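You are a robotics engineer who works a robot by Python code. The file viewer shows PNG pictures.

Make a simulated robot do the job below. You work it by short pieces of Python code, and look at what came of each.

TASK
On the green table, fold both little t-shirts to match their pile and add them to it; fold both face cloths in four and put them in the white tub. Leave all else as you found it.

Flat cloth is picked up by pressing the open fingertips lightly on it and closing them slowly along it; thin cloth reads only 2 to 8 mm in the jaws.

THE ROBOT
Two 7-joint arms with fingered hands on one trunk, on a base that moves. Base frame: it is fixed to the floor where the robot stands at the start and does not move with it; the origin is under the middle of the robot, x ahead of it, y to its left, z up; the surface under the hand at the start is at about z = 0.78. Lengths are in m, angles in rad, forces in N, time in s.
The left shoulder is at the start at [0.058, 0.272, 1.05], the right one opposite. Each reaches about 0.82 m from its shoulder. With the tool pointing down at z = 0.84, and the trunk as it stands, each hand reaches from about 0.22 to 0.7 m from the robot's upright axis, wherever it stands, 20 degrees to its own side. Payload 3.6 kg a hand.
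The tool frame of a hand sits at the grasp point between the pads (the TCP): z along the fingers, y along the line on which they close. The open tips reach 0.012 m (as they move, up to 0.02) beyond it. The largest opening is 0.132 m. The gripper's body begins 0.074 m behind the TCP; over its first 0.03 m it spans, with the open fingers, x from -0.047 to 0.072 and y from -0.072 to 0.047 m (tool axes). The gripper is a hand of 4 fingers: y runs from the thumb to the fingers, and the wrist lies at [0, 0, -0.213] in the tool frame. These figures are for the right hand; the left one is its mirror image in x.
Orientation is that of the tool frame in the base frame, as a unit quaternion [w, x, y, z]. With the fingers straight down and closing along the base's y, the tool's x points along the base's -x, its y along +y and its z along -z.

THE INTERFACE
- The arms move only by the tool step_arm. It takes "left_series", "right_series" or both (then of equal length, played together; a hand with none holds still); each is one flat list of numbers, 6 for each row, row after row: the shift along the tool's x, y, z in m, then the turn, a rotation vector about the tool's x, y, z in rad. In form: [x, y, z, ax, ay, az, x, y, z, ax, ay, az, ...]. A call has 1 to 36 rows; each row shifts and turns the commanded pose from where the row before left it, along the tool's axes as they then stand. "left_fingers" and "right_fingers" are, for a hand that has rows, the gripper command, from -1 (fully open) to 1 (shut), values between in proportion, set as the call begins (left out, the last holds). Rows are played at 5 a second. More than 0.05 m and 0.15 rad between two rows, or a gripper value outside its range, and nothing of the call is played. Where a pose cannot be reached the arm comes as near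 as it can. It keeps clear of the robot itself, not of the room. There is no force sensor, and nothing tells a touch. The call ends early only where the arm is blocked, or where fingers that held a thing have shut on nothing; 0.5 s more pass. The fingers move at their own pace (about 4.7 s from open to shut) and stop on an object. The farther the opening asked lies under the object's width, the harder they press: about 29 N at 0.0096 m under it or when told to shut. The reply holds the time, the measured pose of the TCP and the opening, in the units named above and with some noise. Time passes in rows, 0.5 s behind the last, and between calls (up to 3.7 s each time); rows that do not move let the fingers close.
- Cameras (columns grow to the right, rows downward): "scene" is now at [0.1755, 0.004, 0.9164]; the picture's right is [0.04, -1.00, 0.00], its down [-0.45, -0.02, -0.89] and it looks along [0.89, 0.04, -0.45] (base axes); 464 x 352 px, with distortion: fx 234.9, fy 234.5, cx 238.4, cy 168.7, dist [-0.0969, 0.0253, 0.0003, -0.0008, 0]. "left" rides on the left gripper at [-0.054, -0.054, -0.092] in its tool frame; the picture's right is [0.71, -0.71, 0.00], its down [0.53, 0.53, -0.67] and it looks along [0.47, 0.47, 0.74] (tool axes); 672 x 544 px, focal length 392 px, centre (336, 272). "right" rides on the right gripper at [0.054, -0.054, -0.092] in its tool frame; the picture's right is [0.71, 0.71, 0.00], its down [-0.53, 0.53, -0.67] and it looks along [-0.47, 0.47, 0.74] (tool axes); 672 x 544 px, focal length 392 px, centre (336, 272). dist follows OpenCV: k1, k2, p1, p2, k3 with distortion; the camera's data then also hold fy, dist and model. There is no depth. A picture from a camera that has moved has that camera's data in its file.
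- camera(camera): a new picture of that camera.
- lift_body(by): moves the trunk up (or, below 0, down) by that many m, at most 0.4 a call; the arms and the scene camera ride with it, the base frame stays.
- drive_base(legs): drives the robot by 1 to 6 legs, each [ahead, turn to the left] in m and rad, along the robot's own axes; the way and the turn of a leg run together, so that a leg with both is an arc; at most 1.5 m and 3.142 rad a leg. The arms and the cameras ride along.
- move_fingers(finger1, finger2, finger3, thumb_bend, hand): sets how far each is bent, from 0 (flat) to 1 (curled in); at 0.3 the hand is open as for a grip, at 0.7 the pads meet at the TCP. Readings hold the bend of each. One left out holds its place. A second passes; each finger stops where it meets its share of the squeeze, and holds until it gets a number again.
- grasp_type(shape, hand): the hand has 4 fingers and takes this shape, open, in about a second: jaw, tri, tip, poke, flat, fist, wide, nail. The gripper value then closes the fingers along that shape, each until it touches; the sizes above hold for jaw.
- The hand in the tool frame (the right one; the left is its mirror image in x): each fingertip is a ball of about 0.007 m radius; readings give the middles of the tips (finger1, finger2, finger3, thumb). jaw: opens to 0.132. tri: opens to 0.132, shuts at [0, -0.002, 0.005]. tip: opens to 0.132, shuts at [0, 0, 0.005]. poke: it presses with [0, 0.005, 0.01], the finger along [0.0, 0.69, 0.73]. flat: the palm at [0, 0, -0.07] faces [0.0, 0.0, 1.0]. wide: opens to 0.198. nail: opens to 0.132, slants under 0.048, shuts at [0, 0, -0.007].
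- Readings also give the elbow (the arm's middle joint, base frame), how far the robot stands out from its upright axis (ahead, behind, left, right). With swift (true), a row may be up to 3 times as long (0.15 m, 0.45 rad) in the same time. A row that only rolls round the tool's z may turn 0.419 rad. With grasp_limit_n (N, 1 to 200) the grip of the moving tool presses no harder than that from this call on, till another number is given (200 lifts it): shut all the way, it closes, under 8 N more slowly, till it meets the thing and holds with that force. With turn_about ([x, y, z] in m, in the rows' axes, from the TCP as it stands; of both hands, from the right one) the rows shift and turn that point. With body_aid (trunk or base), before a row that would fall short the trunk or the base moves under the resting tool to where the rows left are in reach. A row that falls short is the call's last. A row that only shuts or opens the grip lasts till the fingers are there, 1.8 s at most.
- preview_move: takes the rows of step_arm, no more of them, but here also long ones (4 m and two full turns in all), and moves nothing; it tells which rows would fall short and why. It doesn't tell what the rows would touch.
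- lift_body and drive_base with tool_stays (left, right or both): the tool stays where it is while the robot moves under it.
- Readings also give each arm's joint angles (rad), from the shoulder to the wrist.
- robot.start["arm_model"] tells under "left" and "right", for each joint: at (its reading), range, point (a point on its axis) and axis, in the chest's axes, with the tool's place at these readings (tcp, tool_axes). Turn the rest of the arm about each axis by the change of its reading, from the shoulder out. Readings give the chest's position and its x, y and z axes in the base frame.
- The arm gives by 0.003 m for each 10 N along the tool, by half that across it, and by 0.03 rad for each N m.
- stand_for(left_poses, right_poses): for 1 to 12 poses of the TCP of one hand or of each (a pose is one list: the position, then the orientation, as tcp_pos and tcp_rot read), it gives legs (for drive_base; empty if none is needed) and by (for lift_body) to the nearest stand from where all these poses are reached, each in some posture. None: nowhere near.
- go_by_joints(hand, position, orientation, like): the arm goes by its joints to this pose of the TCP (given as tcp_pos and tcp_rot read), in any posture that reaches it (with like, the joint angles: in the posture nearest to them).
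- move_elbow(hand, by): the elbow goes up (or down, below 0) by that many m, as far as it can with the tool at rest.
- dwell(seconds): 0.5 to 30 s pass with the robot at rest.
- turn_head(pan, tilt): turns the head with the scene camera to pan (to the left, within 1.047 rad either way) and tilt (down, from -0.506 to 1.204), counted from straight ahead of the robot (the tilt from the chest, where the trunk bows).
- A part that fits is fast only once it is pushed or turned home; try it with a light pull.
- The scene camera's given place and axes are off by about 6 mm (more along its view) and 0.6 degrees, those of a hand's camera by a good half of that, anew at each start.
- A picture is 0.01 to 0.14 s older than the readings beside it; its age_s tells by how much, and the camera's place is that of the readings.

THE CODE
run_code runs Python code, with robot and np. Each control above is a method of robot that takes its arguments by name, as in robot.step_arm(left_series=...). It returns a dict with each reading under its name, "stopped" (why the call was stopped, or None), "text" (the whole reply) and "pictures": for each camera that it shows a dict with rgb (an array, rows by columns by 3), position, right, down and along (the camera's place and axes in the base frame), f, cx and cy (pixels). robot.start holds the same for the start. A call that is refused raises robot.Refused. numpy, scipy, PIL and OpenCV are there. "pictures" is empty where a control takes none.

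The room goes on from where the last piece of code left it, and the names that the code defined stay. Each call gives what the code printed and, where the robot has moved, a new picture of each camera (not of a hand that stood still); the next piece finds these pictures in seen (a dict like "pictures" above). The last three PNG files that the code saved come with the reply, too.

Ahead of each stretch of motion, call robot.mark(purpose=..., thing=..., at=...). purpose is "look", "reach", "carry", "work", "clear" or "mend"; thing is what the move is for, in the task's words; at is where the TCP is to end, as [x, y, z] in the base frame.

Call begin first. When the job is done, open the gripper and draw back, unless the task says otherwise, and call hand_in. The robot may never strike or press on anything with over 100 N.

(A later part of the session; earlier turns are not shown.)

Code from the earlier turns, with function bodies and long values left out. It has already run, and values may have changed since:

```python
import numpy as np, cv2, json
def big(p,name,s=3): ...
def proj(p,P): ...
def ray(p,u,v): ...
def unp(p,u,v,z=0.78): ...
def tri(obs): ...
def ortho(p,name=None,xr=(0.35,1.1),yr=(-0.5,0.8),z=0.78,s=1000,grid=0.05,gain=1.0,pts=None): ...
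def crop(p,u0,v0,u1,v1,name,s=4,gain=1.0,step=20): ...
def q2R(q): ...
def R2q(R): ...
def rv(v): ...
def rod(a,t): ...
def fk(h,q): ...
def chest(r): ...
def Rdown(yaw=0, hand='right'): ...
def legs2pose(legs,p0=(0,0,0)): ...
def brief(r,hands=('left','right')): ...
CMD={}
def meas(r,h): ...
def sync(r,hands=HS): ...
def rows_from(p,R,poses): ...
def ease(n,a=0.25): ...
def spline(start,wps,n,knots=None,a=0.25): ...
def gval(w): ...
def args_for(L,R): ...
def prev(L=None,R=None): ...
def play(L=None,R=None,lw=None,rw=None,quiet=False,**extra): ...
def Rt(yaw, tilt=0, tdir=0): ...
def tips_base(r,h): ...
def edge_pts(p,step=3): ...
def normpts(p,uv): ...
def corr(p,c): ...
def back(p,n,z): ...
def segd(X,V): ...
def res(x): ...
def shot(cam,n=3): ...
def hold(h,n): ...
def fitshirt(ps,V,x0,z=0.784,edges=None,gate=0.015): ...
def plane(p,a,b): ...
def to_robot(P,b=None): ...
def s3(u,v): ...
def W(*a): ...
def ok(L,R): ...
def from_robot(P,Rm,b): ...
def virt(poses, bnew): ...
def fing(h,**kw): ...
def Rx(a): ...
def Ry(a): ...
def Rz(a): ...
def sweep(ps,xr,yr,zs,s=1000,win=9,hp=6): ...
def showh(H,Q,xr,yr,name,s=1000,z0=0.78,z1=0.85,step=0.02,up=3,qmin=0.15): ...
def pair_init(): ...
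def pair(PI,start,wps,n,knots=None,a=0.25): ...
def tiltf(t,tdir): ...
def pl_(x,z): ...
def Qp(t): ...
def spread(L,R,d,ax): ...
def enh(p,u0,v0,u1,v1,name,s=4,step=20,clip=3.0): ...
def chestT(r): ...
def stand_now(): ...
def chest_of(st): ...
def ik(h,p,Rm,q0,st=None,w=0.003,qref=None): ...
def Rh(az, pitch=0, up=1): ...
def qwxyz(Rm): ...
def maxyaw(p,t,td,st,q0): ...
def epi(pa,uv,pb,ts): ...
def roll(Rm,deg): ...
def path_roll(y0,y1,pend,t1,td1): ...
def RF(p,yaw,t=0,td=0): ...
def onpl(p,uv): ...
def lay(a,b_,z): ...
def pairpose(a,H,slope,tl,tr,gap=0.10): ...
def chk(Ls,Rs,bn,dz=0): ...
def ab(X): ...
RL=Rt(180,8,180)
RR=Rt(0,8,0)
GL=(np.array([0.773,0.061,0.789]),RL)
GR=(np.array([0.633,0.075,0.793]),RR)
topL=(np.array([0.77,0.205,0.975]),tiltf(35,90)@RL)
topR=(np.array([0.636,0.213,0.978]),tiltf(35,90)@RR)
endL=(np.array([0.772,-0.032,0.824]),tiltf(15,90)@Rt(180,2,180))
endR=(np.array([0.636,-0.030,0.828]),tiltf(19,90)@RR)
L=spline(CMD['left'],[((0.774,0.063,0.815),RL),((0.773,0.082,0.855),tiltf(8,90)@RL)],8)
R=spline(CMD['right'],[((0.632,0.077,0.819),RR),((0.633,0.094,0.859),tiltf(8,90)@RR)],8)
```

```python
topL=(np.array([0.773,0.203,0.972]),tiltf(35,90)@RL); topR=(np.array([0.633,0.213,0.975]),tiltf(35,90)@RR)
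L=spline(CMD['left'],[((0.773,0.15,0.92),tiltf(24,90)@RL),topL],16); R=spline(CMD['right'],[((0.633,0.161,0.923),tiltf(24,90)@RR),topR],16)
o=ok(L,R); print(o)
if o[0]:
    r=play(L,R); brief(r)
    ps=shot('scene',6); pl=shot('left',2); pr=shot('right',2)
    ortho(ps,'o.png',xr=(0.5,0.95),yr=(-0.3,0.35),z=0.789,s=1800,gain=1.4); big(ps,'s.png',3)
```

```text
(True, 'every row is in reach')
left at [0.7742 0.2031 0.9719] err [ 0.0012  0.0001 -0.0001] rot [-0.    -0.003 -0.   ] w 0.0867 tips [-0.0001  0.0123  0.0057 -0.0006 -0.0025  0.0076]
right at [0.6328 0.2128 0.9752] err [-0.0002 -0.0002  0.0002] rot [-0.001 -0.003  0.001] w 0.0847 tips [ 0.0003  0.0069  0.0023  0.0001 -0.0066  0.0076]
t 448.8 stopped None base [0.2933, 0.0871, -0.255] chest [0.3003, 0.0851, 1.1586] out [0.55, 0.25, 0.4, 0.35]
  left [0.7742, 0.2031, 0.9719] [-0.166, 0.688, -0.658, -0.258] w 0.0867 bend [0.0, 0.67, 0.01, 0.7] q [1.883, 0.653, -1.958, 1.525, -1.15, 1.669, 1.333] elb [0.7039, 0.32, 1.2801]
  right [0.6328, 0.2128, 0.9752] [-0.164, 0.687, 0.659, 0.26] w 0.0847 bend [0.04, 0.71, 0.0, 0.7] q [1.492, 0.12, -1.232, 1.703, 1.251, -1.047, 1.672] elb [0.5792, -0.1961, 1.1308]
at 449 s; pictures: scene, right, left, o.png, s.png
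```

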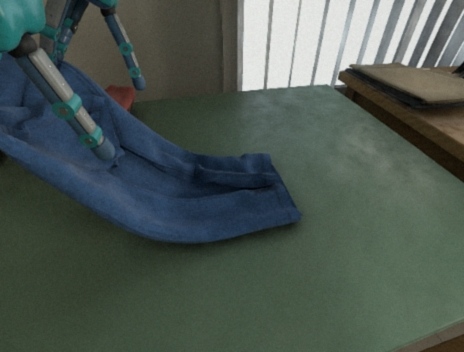

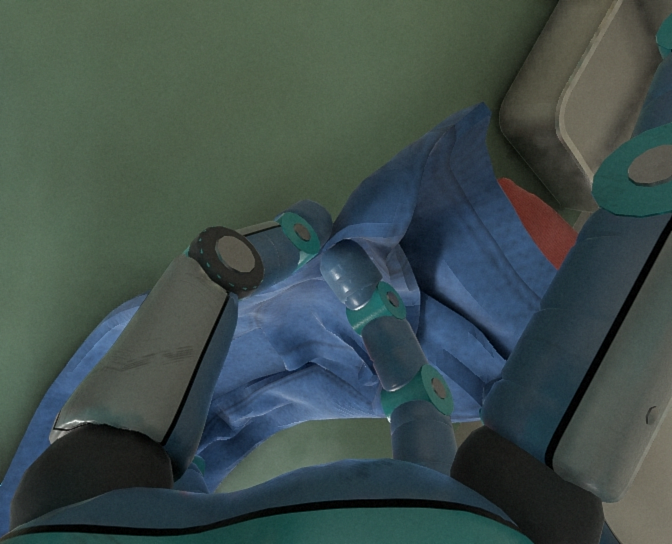

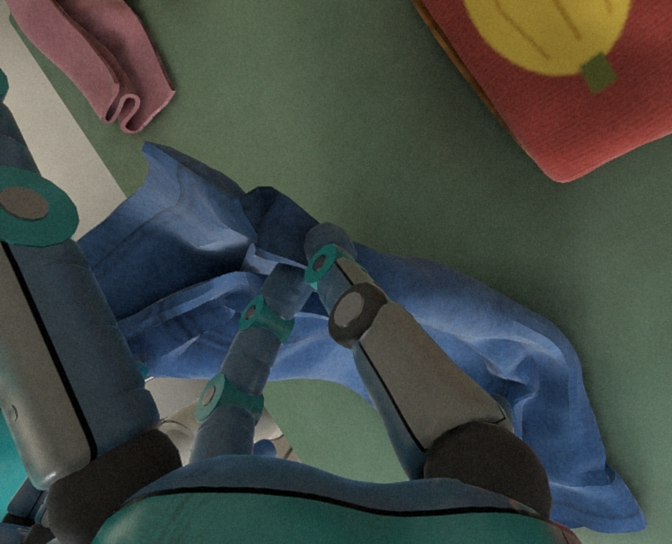

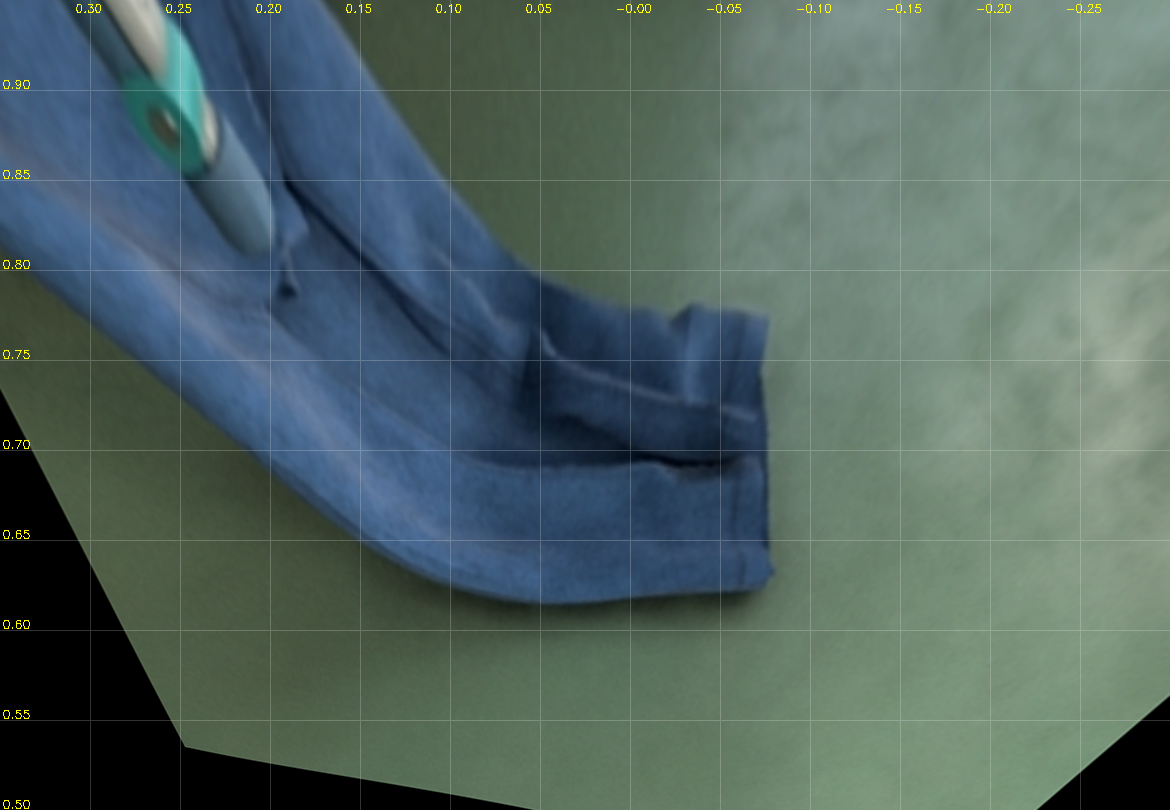

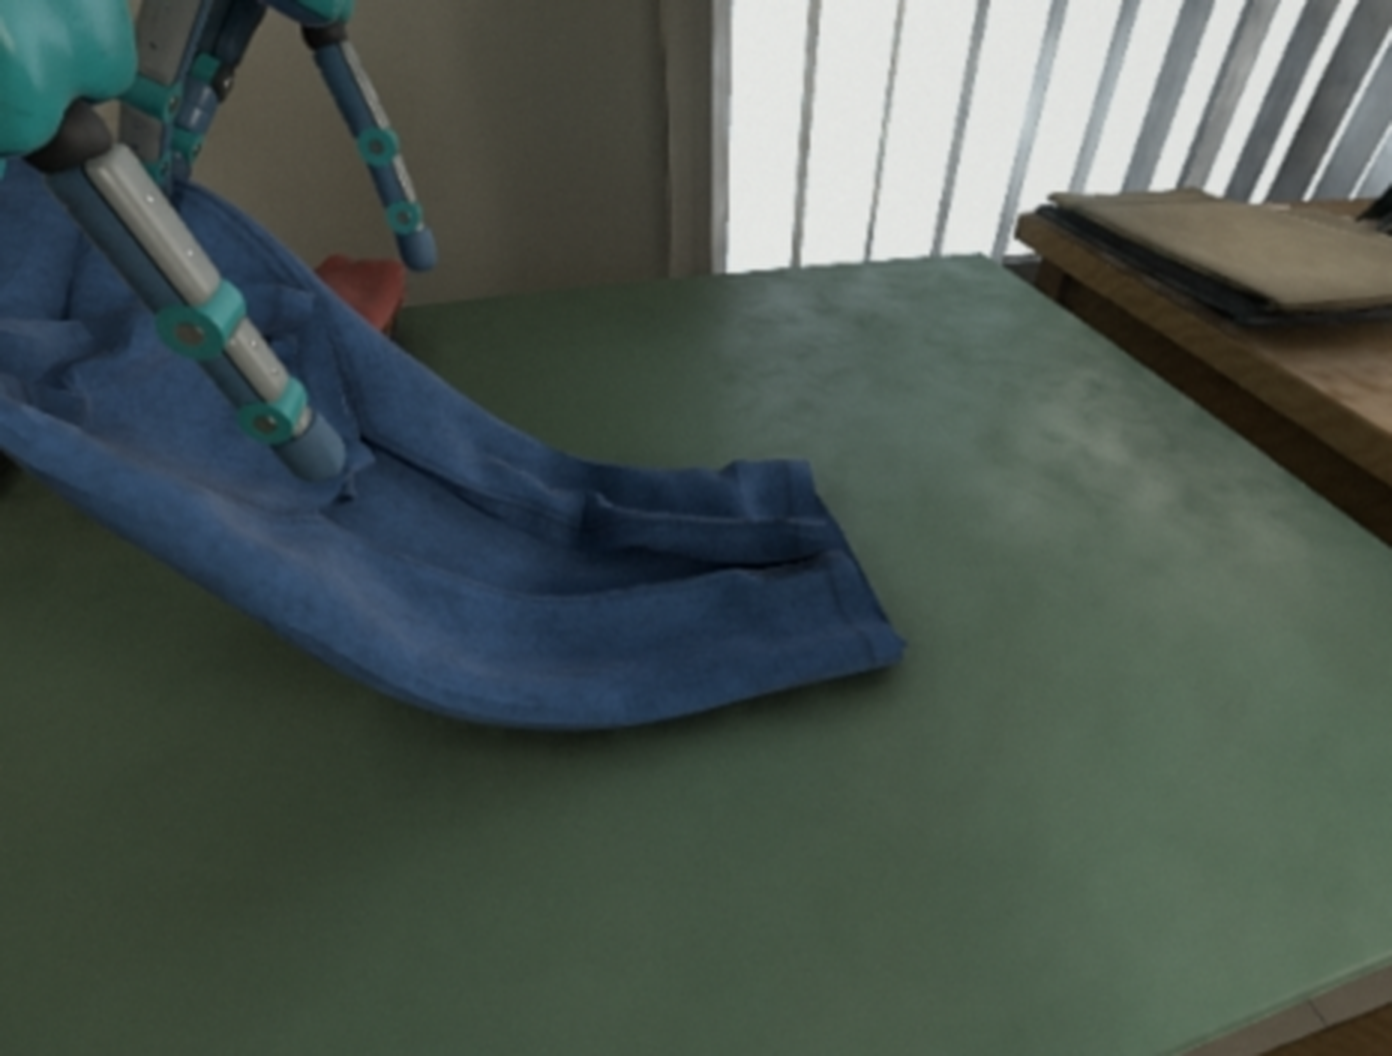

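```python
def hf(y,z,ln,lv=8,ll=None): return ((0.771,y-0.004,z),tiltf(ll if ll is not None else ln,90)@Rt(180,lv,180)),((0.631,y+0.004,z+0.004),tiltf(ln,90)@RR)
wp=[hf(0.17,0.93,35),hf(0.085,0.918,33),hf(0.005,0.875,26,5,22),hf(-0.044,0.826,19,1,14)]
kn=[0,0.2,0.47,0.76,1]
L=spline(CMD['left'],[w[0] for w in wp],24,knots=kn); R=spline(CMD['right'],[w[1] for w in wp],24,knots=kn)
o=prev(L,R)
if 'every row' in o['text']:
    r=play(L,R); brief(r)
    ps=shot('scene',6); pl=shot('left',2); pr=shot('right',2)
    ortho(ps,'o.png',xr=(0.5,0.95),yr=(-0.3,0.35),z=0.795,s=1800,gain=1.4); big(ps,'s.png',3)
```

```text
left_series 24 max step 0.0192 0.038
right_series 24 max step 0.019 0.028
every row is in reach
left fingertips at the last pose, as now bent (base frame): [[0.772, 0.046, 0.863], [0.76, -0.047, 0.821], [0.772, -0.146, 0.813], [0.774, -0.046, 0.818]]
right fingertips at the last pose, as now bent (base frame): [[0.629, 0.048, 0.872], [0.638, -0.04, 0.828], [0.629, -0.14, 0.81], [0.625, -0.038, 0.822]]
left at [ 0.7727 -0.0478  0.8258] err [ 0.0017  0.0002 -0.0002] rot [ 0.002  0.003 -0.   ] w 0.0867 tips [-0.0001  0.0123  0.0057 -0.0006 -0.0025  0.0076]
right at [ 0.6305 -0.0408  0.8303] err [-0.0005 -0.0008  0.0003] rot [0.    0.    0.002] w 0.0847 tips [ 0.0003  0.0069  0.0023  0.0001 -0.0066  0.0076]
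t 455.0 stopped None base [0.2933, 0.0871, -0.255] chest [0.3004, 0.0851, 1.1581] out [0.57, 0.25, 0.36, 0.46]
  left [0.7727, -0.0478, 0.8258] [-0.08, 0.702, -0.701, -0.094] w 0.0867 bend [0.0, 0.67, 0.01, 0.7] q [1.525, -0.086, -1.599, 0.555, -1.499, 1.508, 1.187] elb [0.642, 0.1442, 1.1139]
  right [0.6305, -0.0408, 0.8303] [-0.068, 0.703, 0.688, 0.165] w 0.0847 bend [0.04, 0.71, 0.0, 0.7] q [1.236, 0.688, -1.48, 2.011, 1.164, -1.014, 1.396] elb [0.5111, -0.3771, 1.099]
at 455 s; pictures: scene, right, left, o.png, s.png
```

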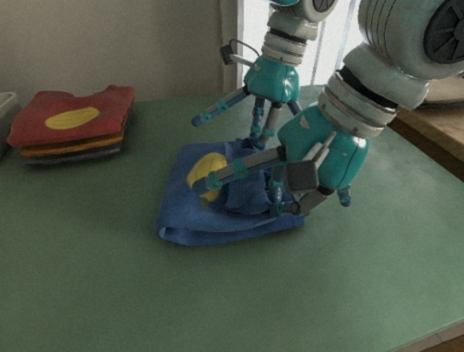

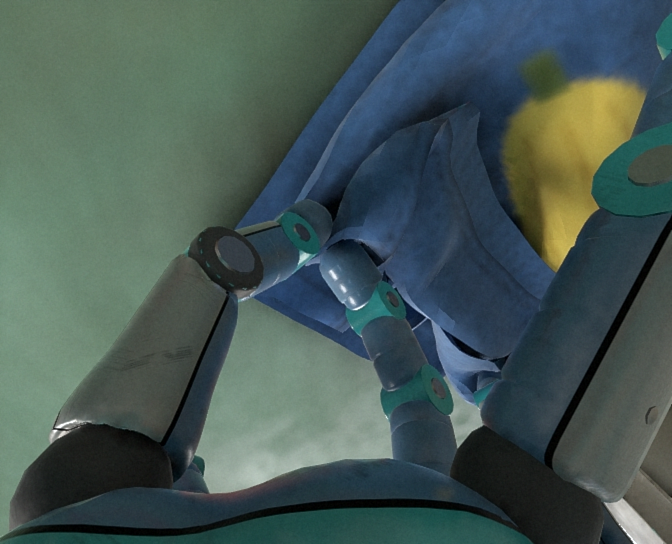

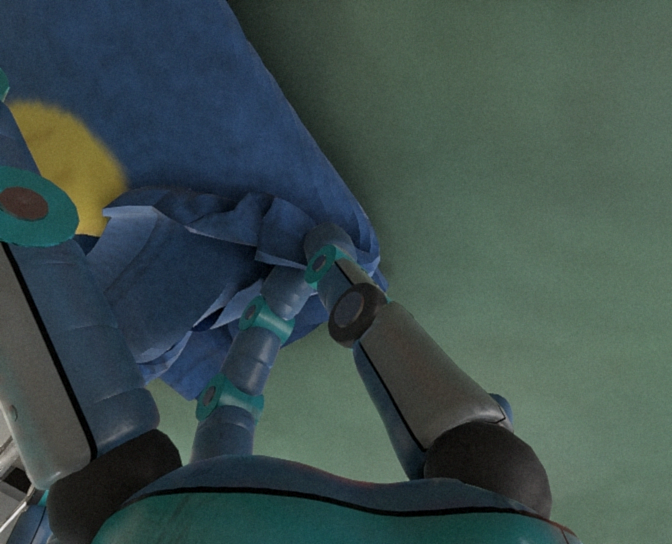

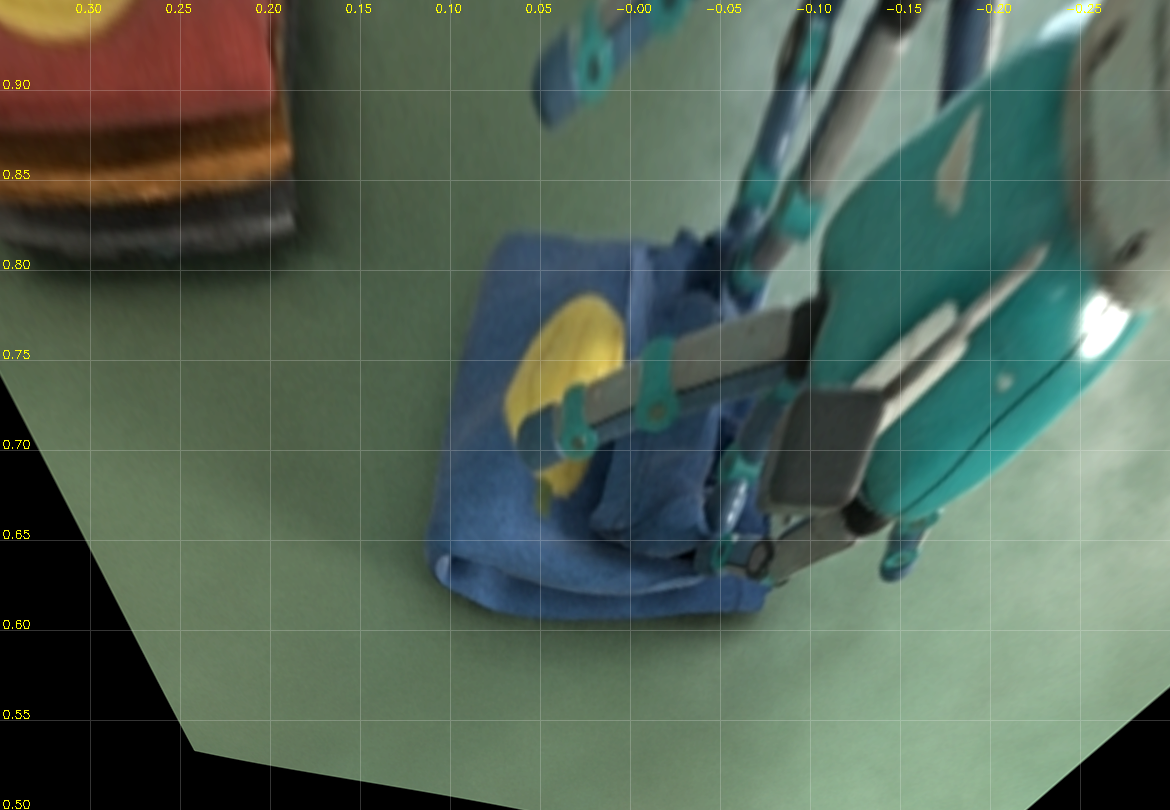

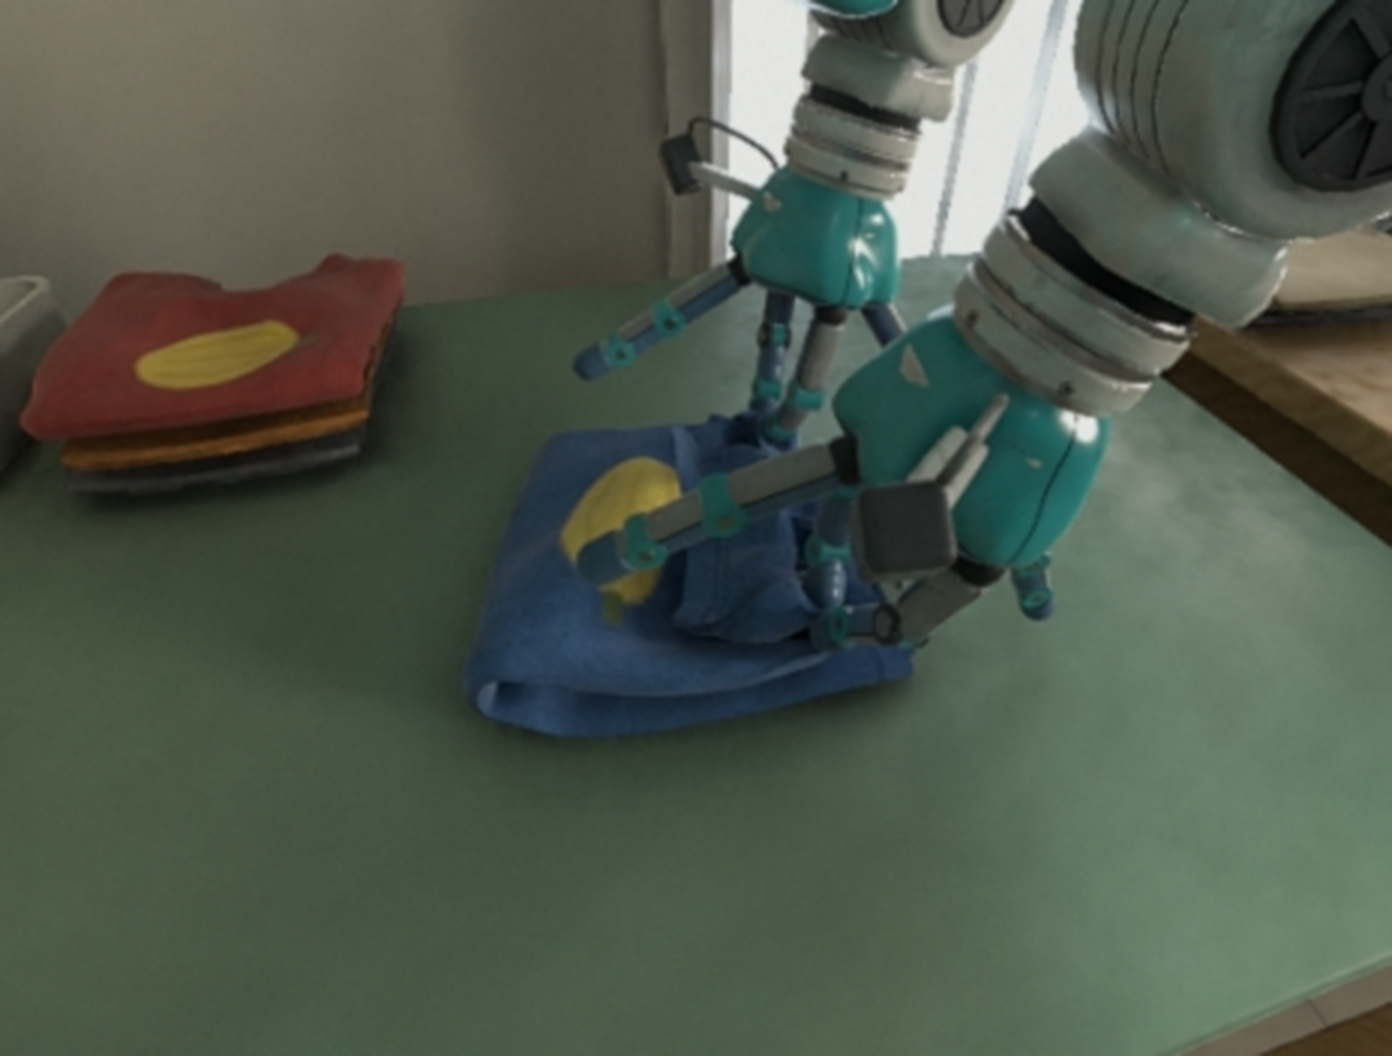

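```python
ortho(pl,'ol.png',xr=(0.62,0.88),yr=(-0.16,0.14),z=0.80,s=3000,gain=1.5); ortho(pr,'or.png',xr=(0.56,0.82),yr=(-0.16,0.14),z=0.795,s=3000,gain=1.4)
enh(pl,0,130,440,430,'l.png',s=3,clip=2.5)
```

```text
at 455 s; pictures: ol.png, or.png, l.png
```

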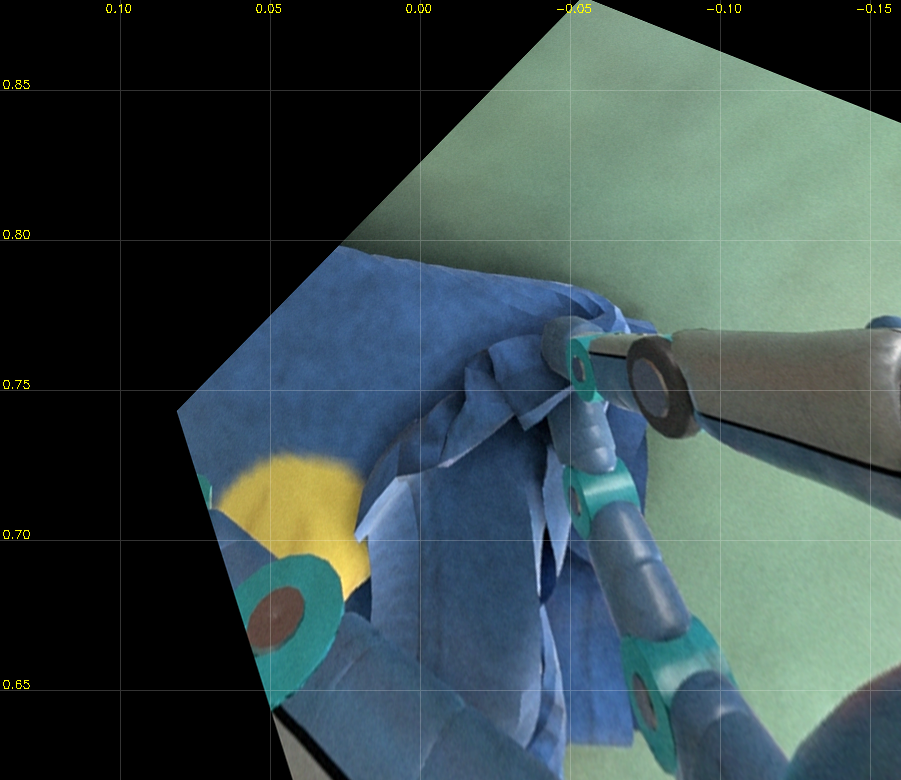

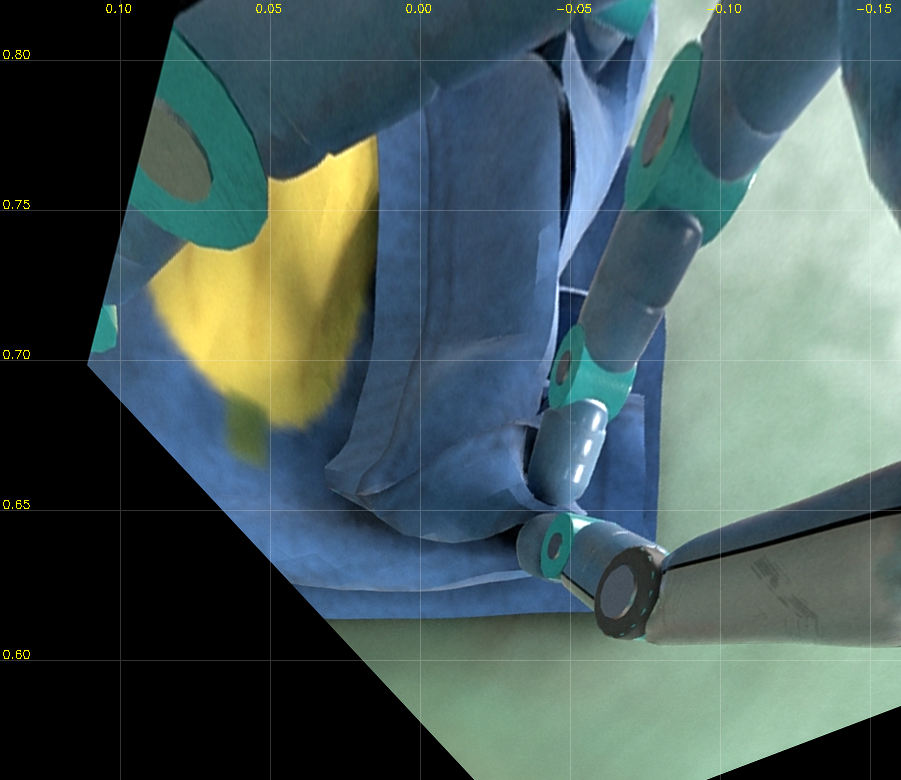

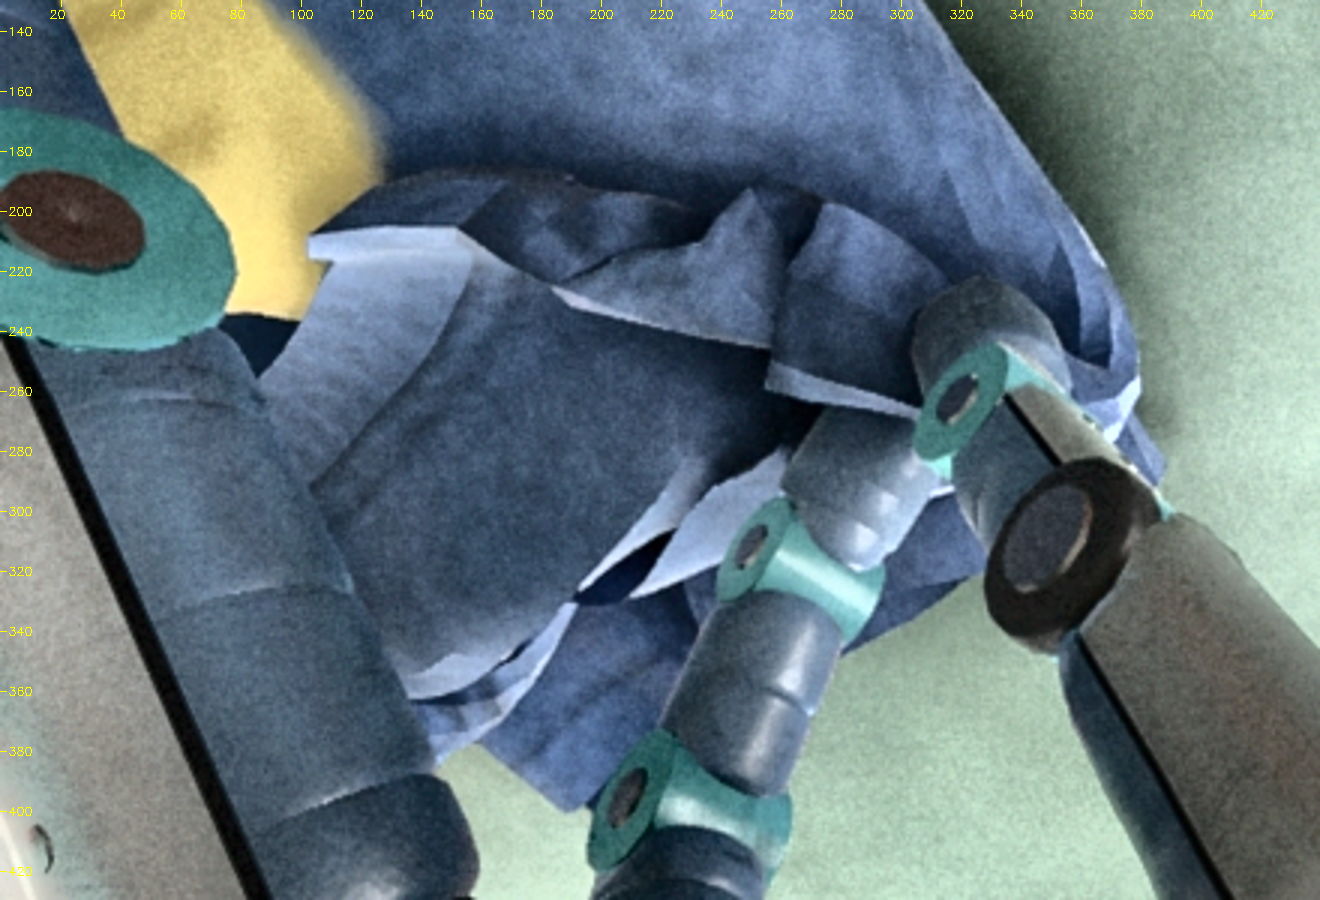

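```python
RLe=tiltf(17,90)@Rt(180,3,180); RRe=tiltf(19,90)@RR
L=spline(CMD['left'],[((0.771,0.0,0.87),tiltf(22,90)@Rt(180,4,180)),((0.77,0.048,0.895),tiltf(26,90)@Rt(180,5,180)),((0.769,0.012,0.862),tiltf(22,90)@Rt(180,4,180)),((0.768,-0.012,0.826),RLe)],20,knots=[0,0.25,0.5,0.76,1])
R=spline(CMD['right'],[((0.631,-0.018,0.856),tiltf(22,90)@RR),((0.631,0.005,0.872),tiltf(24,90)@RR),((0.629,-0.02,0.853),tiltf(22,90)@RR),((0.628,-0.038,0.83),RRe)],20,knots=[0,0.25,0.5,0.76,1])
o=ok(L,R); print(o)
if o[0]:
    robot.mark(purpose='mend',thing='blue t-shirt (square the half fold)',at=[0.768,-0.012,0.826])
    r=play(L,R)
    ps=shot('scene',6); pl=shot('left',2); pr=shot('right',2)
    ortho(ps,'o.png',xr=(0.5,0.95),yr=(-0.3,0.35),z=0.80,s=1800,gain=1.4); ortho(pl,'ol.png',xr=(0.62,0.88),yr=(-0.16,0.14),z=0.80,s=3000,gain=1.5)
```

```text
(True, 'every row is in reach')
left at [ 0.7689 -0.0119  0.8258] err [ 0.0009  0.0001 -0.0002] rot [-0.003  0.001 -0.001] w 0.0867 tips [-0.0001  0.0123  0.0057 -0.0006 -0.0025  0.0076]
right at [ 0.6282 -0.0387  0.8304] err [ 0.0002 -0.0007  0.0004] rot [ 0.003 -0.     0.005] w 0.0847 tips [ 0.0003  0.0069  0.0023  0.0001 -0.0066  0.0076]
at 459 s; pictures: scene, left, o.png, ol.png
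```

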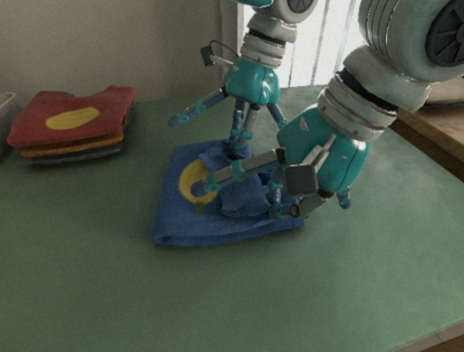

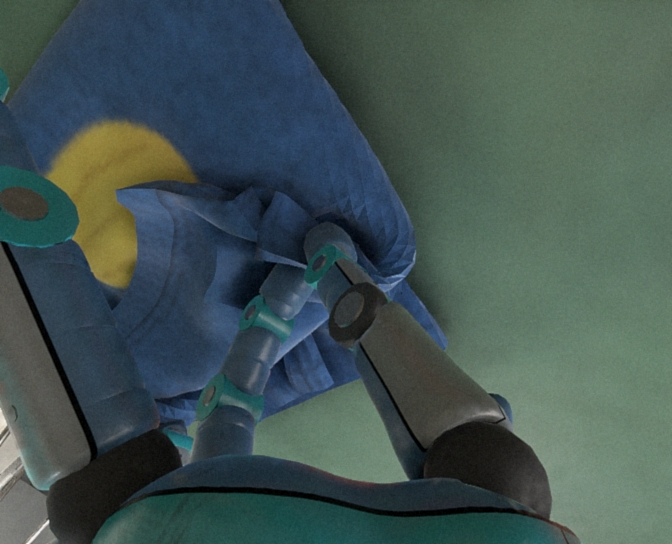

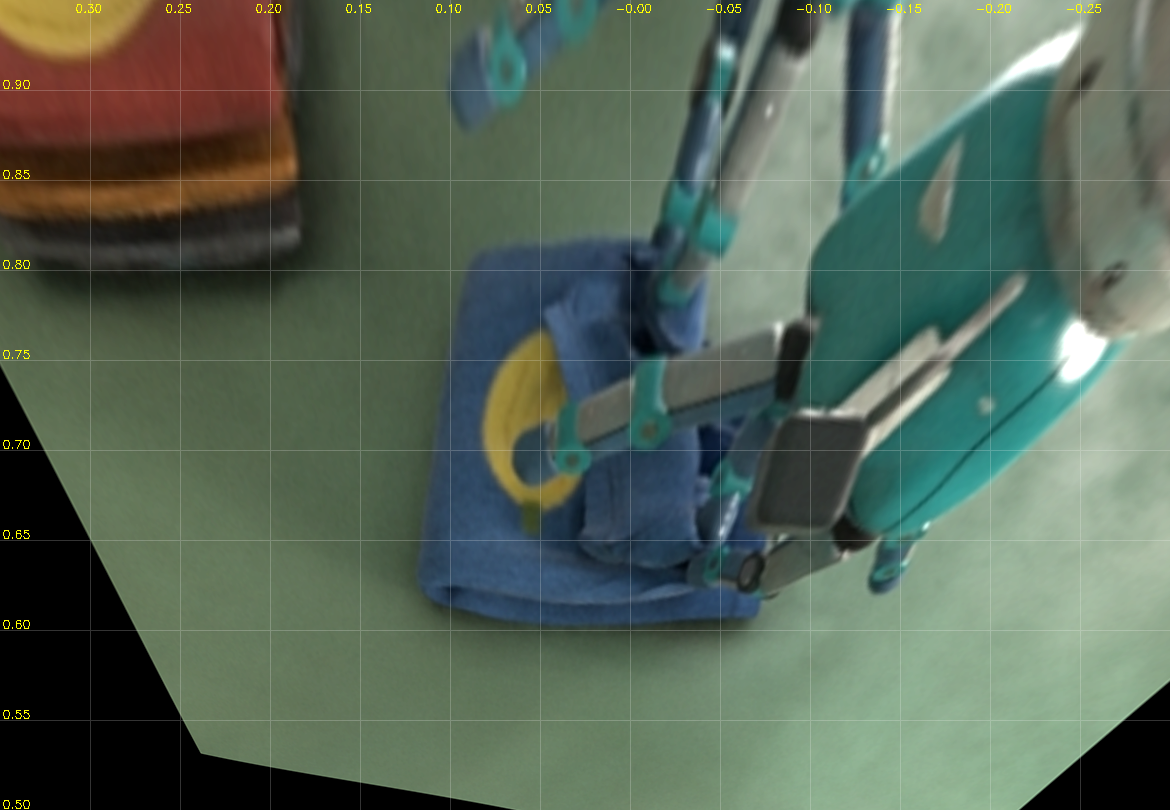

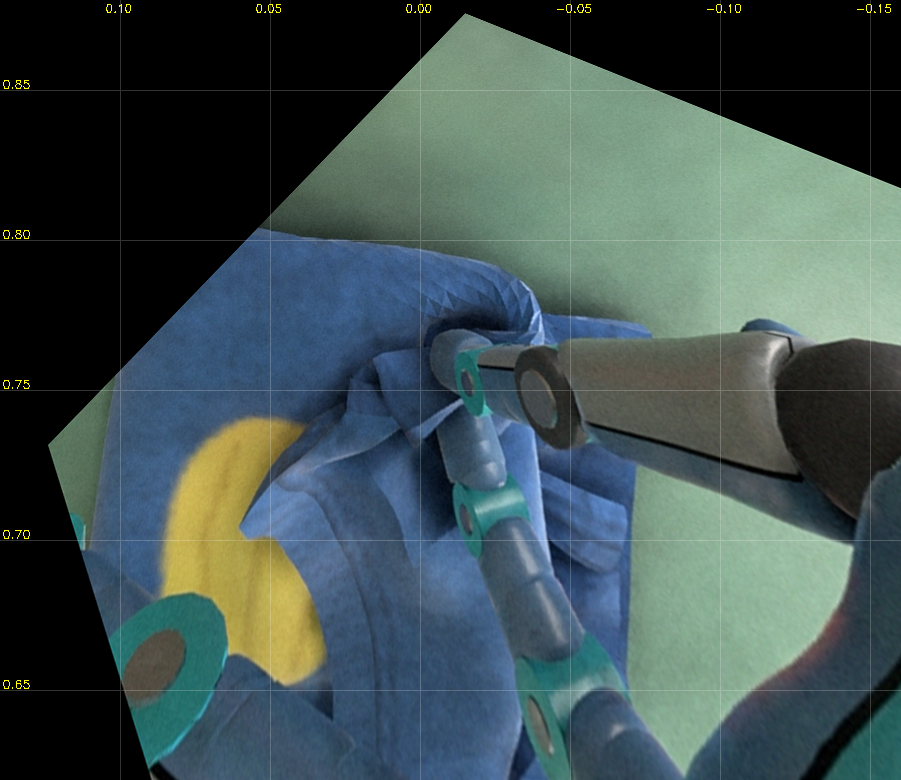

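```python
enh(ps,140,120,320,260,'s.png',s=6,clip=2.0,step=10); enh(pr,300,0,672,420,'r.png',s=3,clip=2.0); enh(pl,0,90,400,400,'l.png',s=3,clip=2.0)
```

```text
at 459 s; pictures: s.png, r.png, l.png
```

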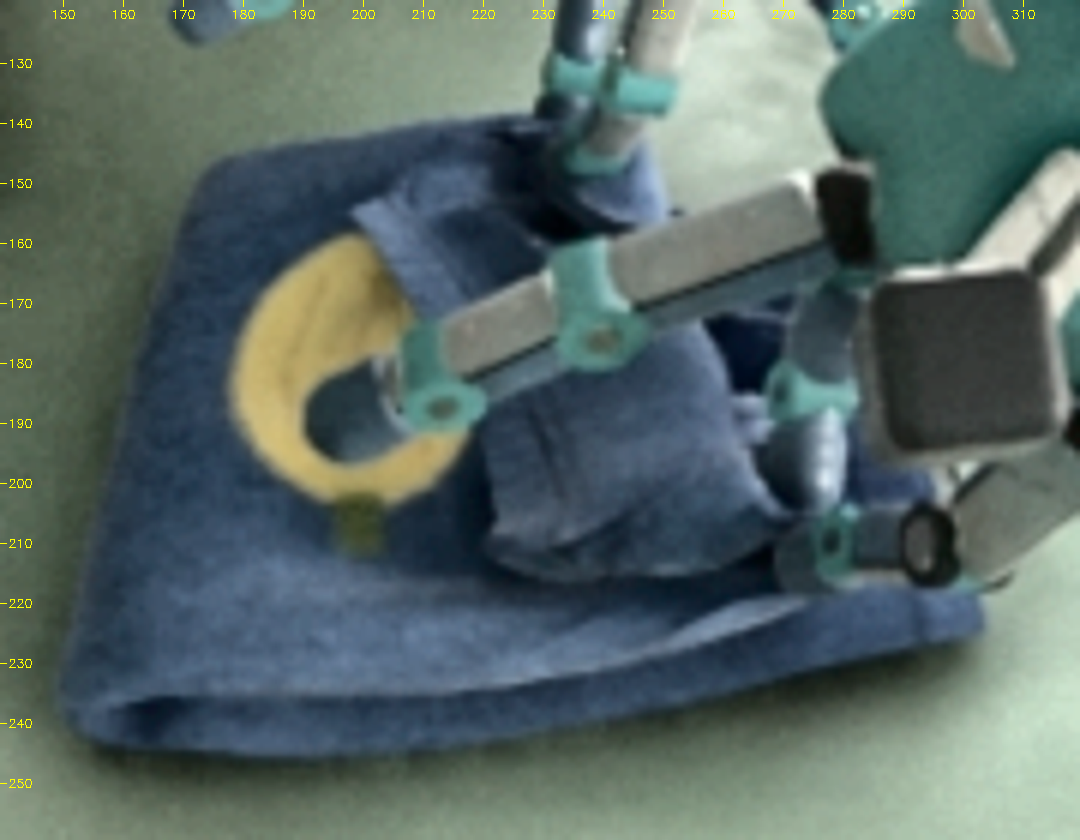

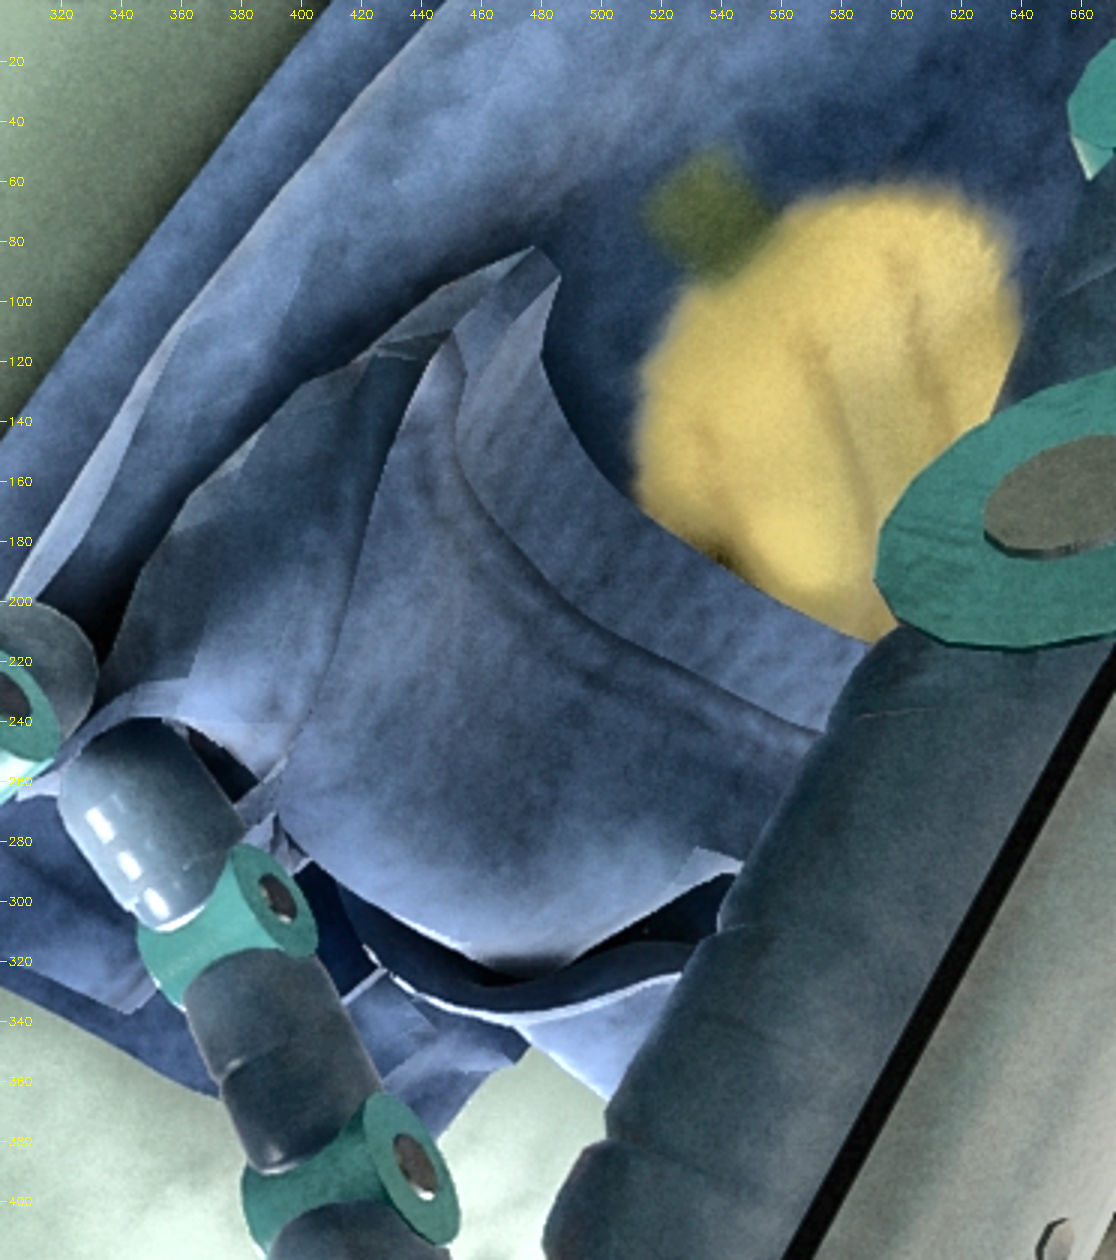

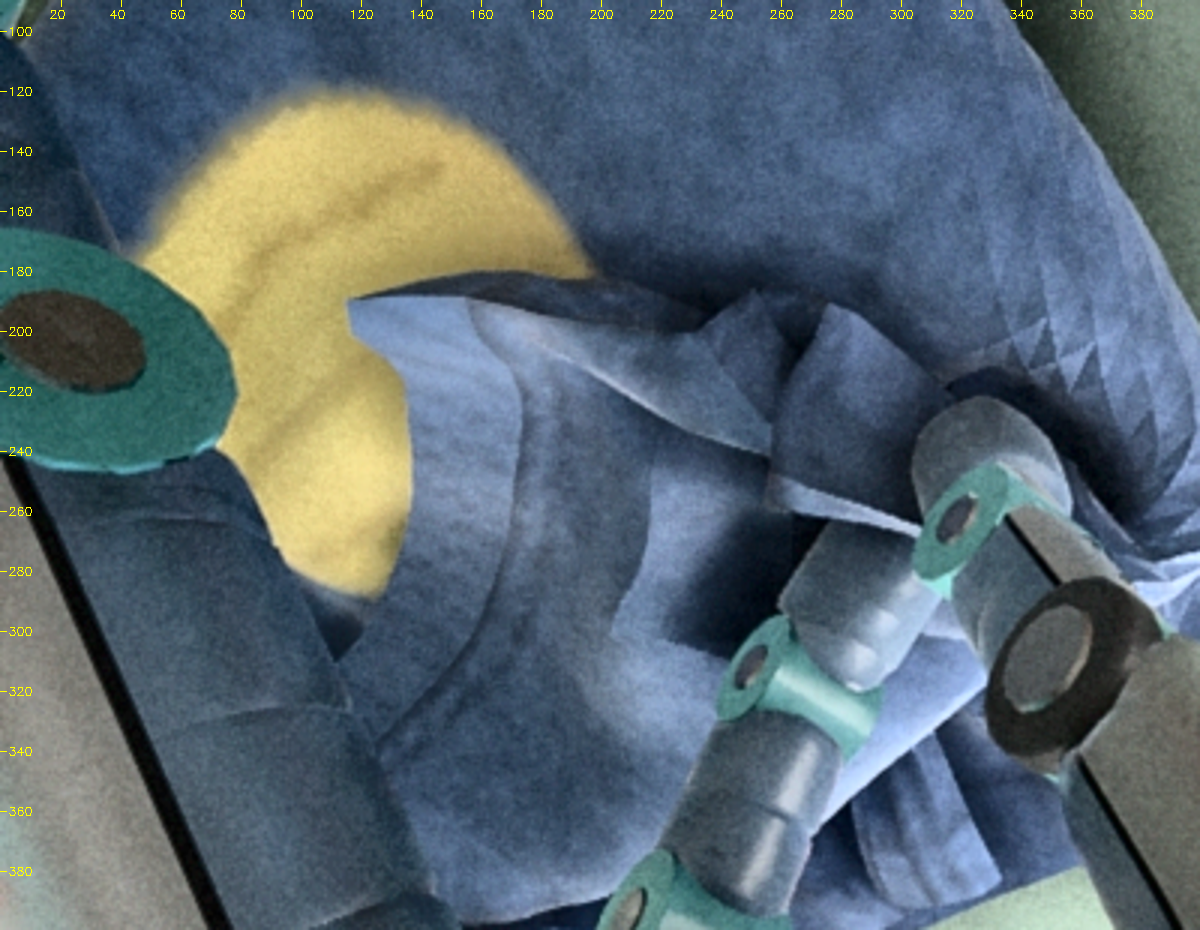

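```python
print('stem',tri([(ps,199.5,207),(pr,536,71)]))
print('near tip',tri([(ps,220.5,209),(pr,480,84)]))
print('far tip',tri([(ps,198,154.5),(pl,116,190)]))
print('print top',tri([(ps,178,184),(pl,60,150)]))
```

```text
stem (array([0.6632, 0.0551, 0.8006]), [array([-0.2, -1. ]), array([-3.1, -2. ])])
near tip (array([0.6372, 0.0298, 0.8197]), [array([0., 0.]), array([0.1, 0. ])])
far tip (array([0.7361, 0.0487, 0.8312]), [array([-0.4, -0.1]), array([1.4, 1.3])])
print top (array([0.7055, 0.082 , 0.8059]), [array([-0.4, -0.1]), array([1.3, 1. ])])
at 459 s; pictures: none, as the robot has not moved
```

```python
L=hold('left',4)+spline(CMD['left'],[((0.772,-0.012,0.885),tiltf(8,90)@Rt(180)),((0.795,0.215,0.96),Rt(180))],18,knots=[0,0.3,1])
R=hold('right',4)+spline(CMD['right'],[((0.626,-0.038,0.888),tiltf(10,90)@RR),((0.645,0.03,0.895),Rt(0,3,0)),((0.692,0.082,0.875),Rt(0))],18,knots=[0,0.3,0.66,1])
o=ok(L,R); print(o)
if o[0]:
    robot.mark(purpose='clear',thing='blue t-shirt (let the shoulders go)',at=[0.692,0.082,0.875])
    r=play(L,R,lw=0.05,rw=0.05)
    ps=shot('scene',6); pl=shot('left',2); pr=shot('right',2)
    big(ps,'s.png',3); ortho(pr,'or.png',xr=(0.56,0.86),yr=(-0.16,0.16),z=0.805,s=3000,gain=1.4)
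```

```text
(True, 'every row is in reach')
left at [0.7963 0.2155 0.9596] err [ 0.0013  0.0005 -0.0004] rot [0.003 0.006 0.003] w 0.05 tips [-0.0002  0.0317  0.0058 -0.0003 -0.0317  0.0048]
right at [0.6914 0.0817 0.875 ] err [-0.0006 -0.0003  0.    ] rot [ 0.003 -0.    -0.   ] w 0.0496 tips [-0.0004  0.0316  0.0046  0.0003 -0.0323  0.0052]
at 465 s; pictures: scene, right, left, s.png, or.png
```

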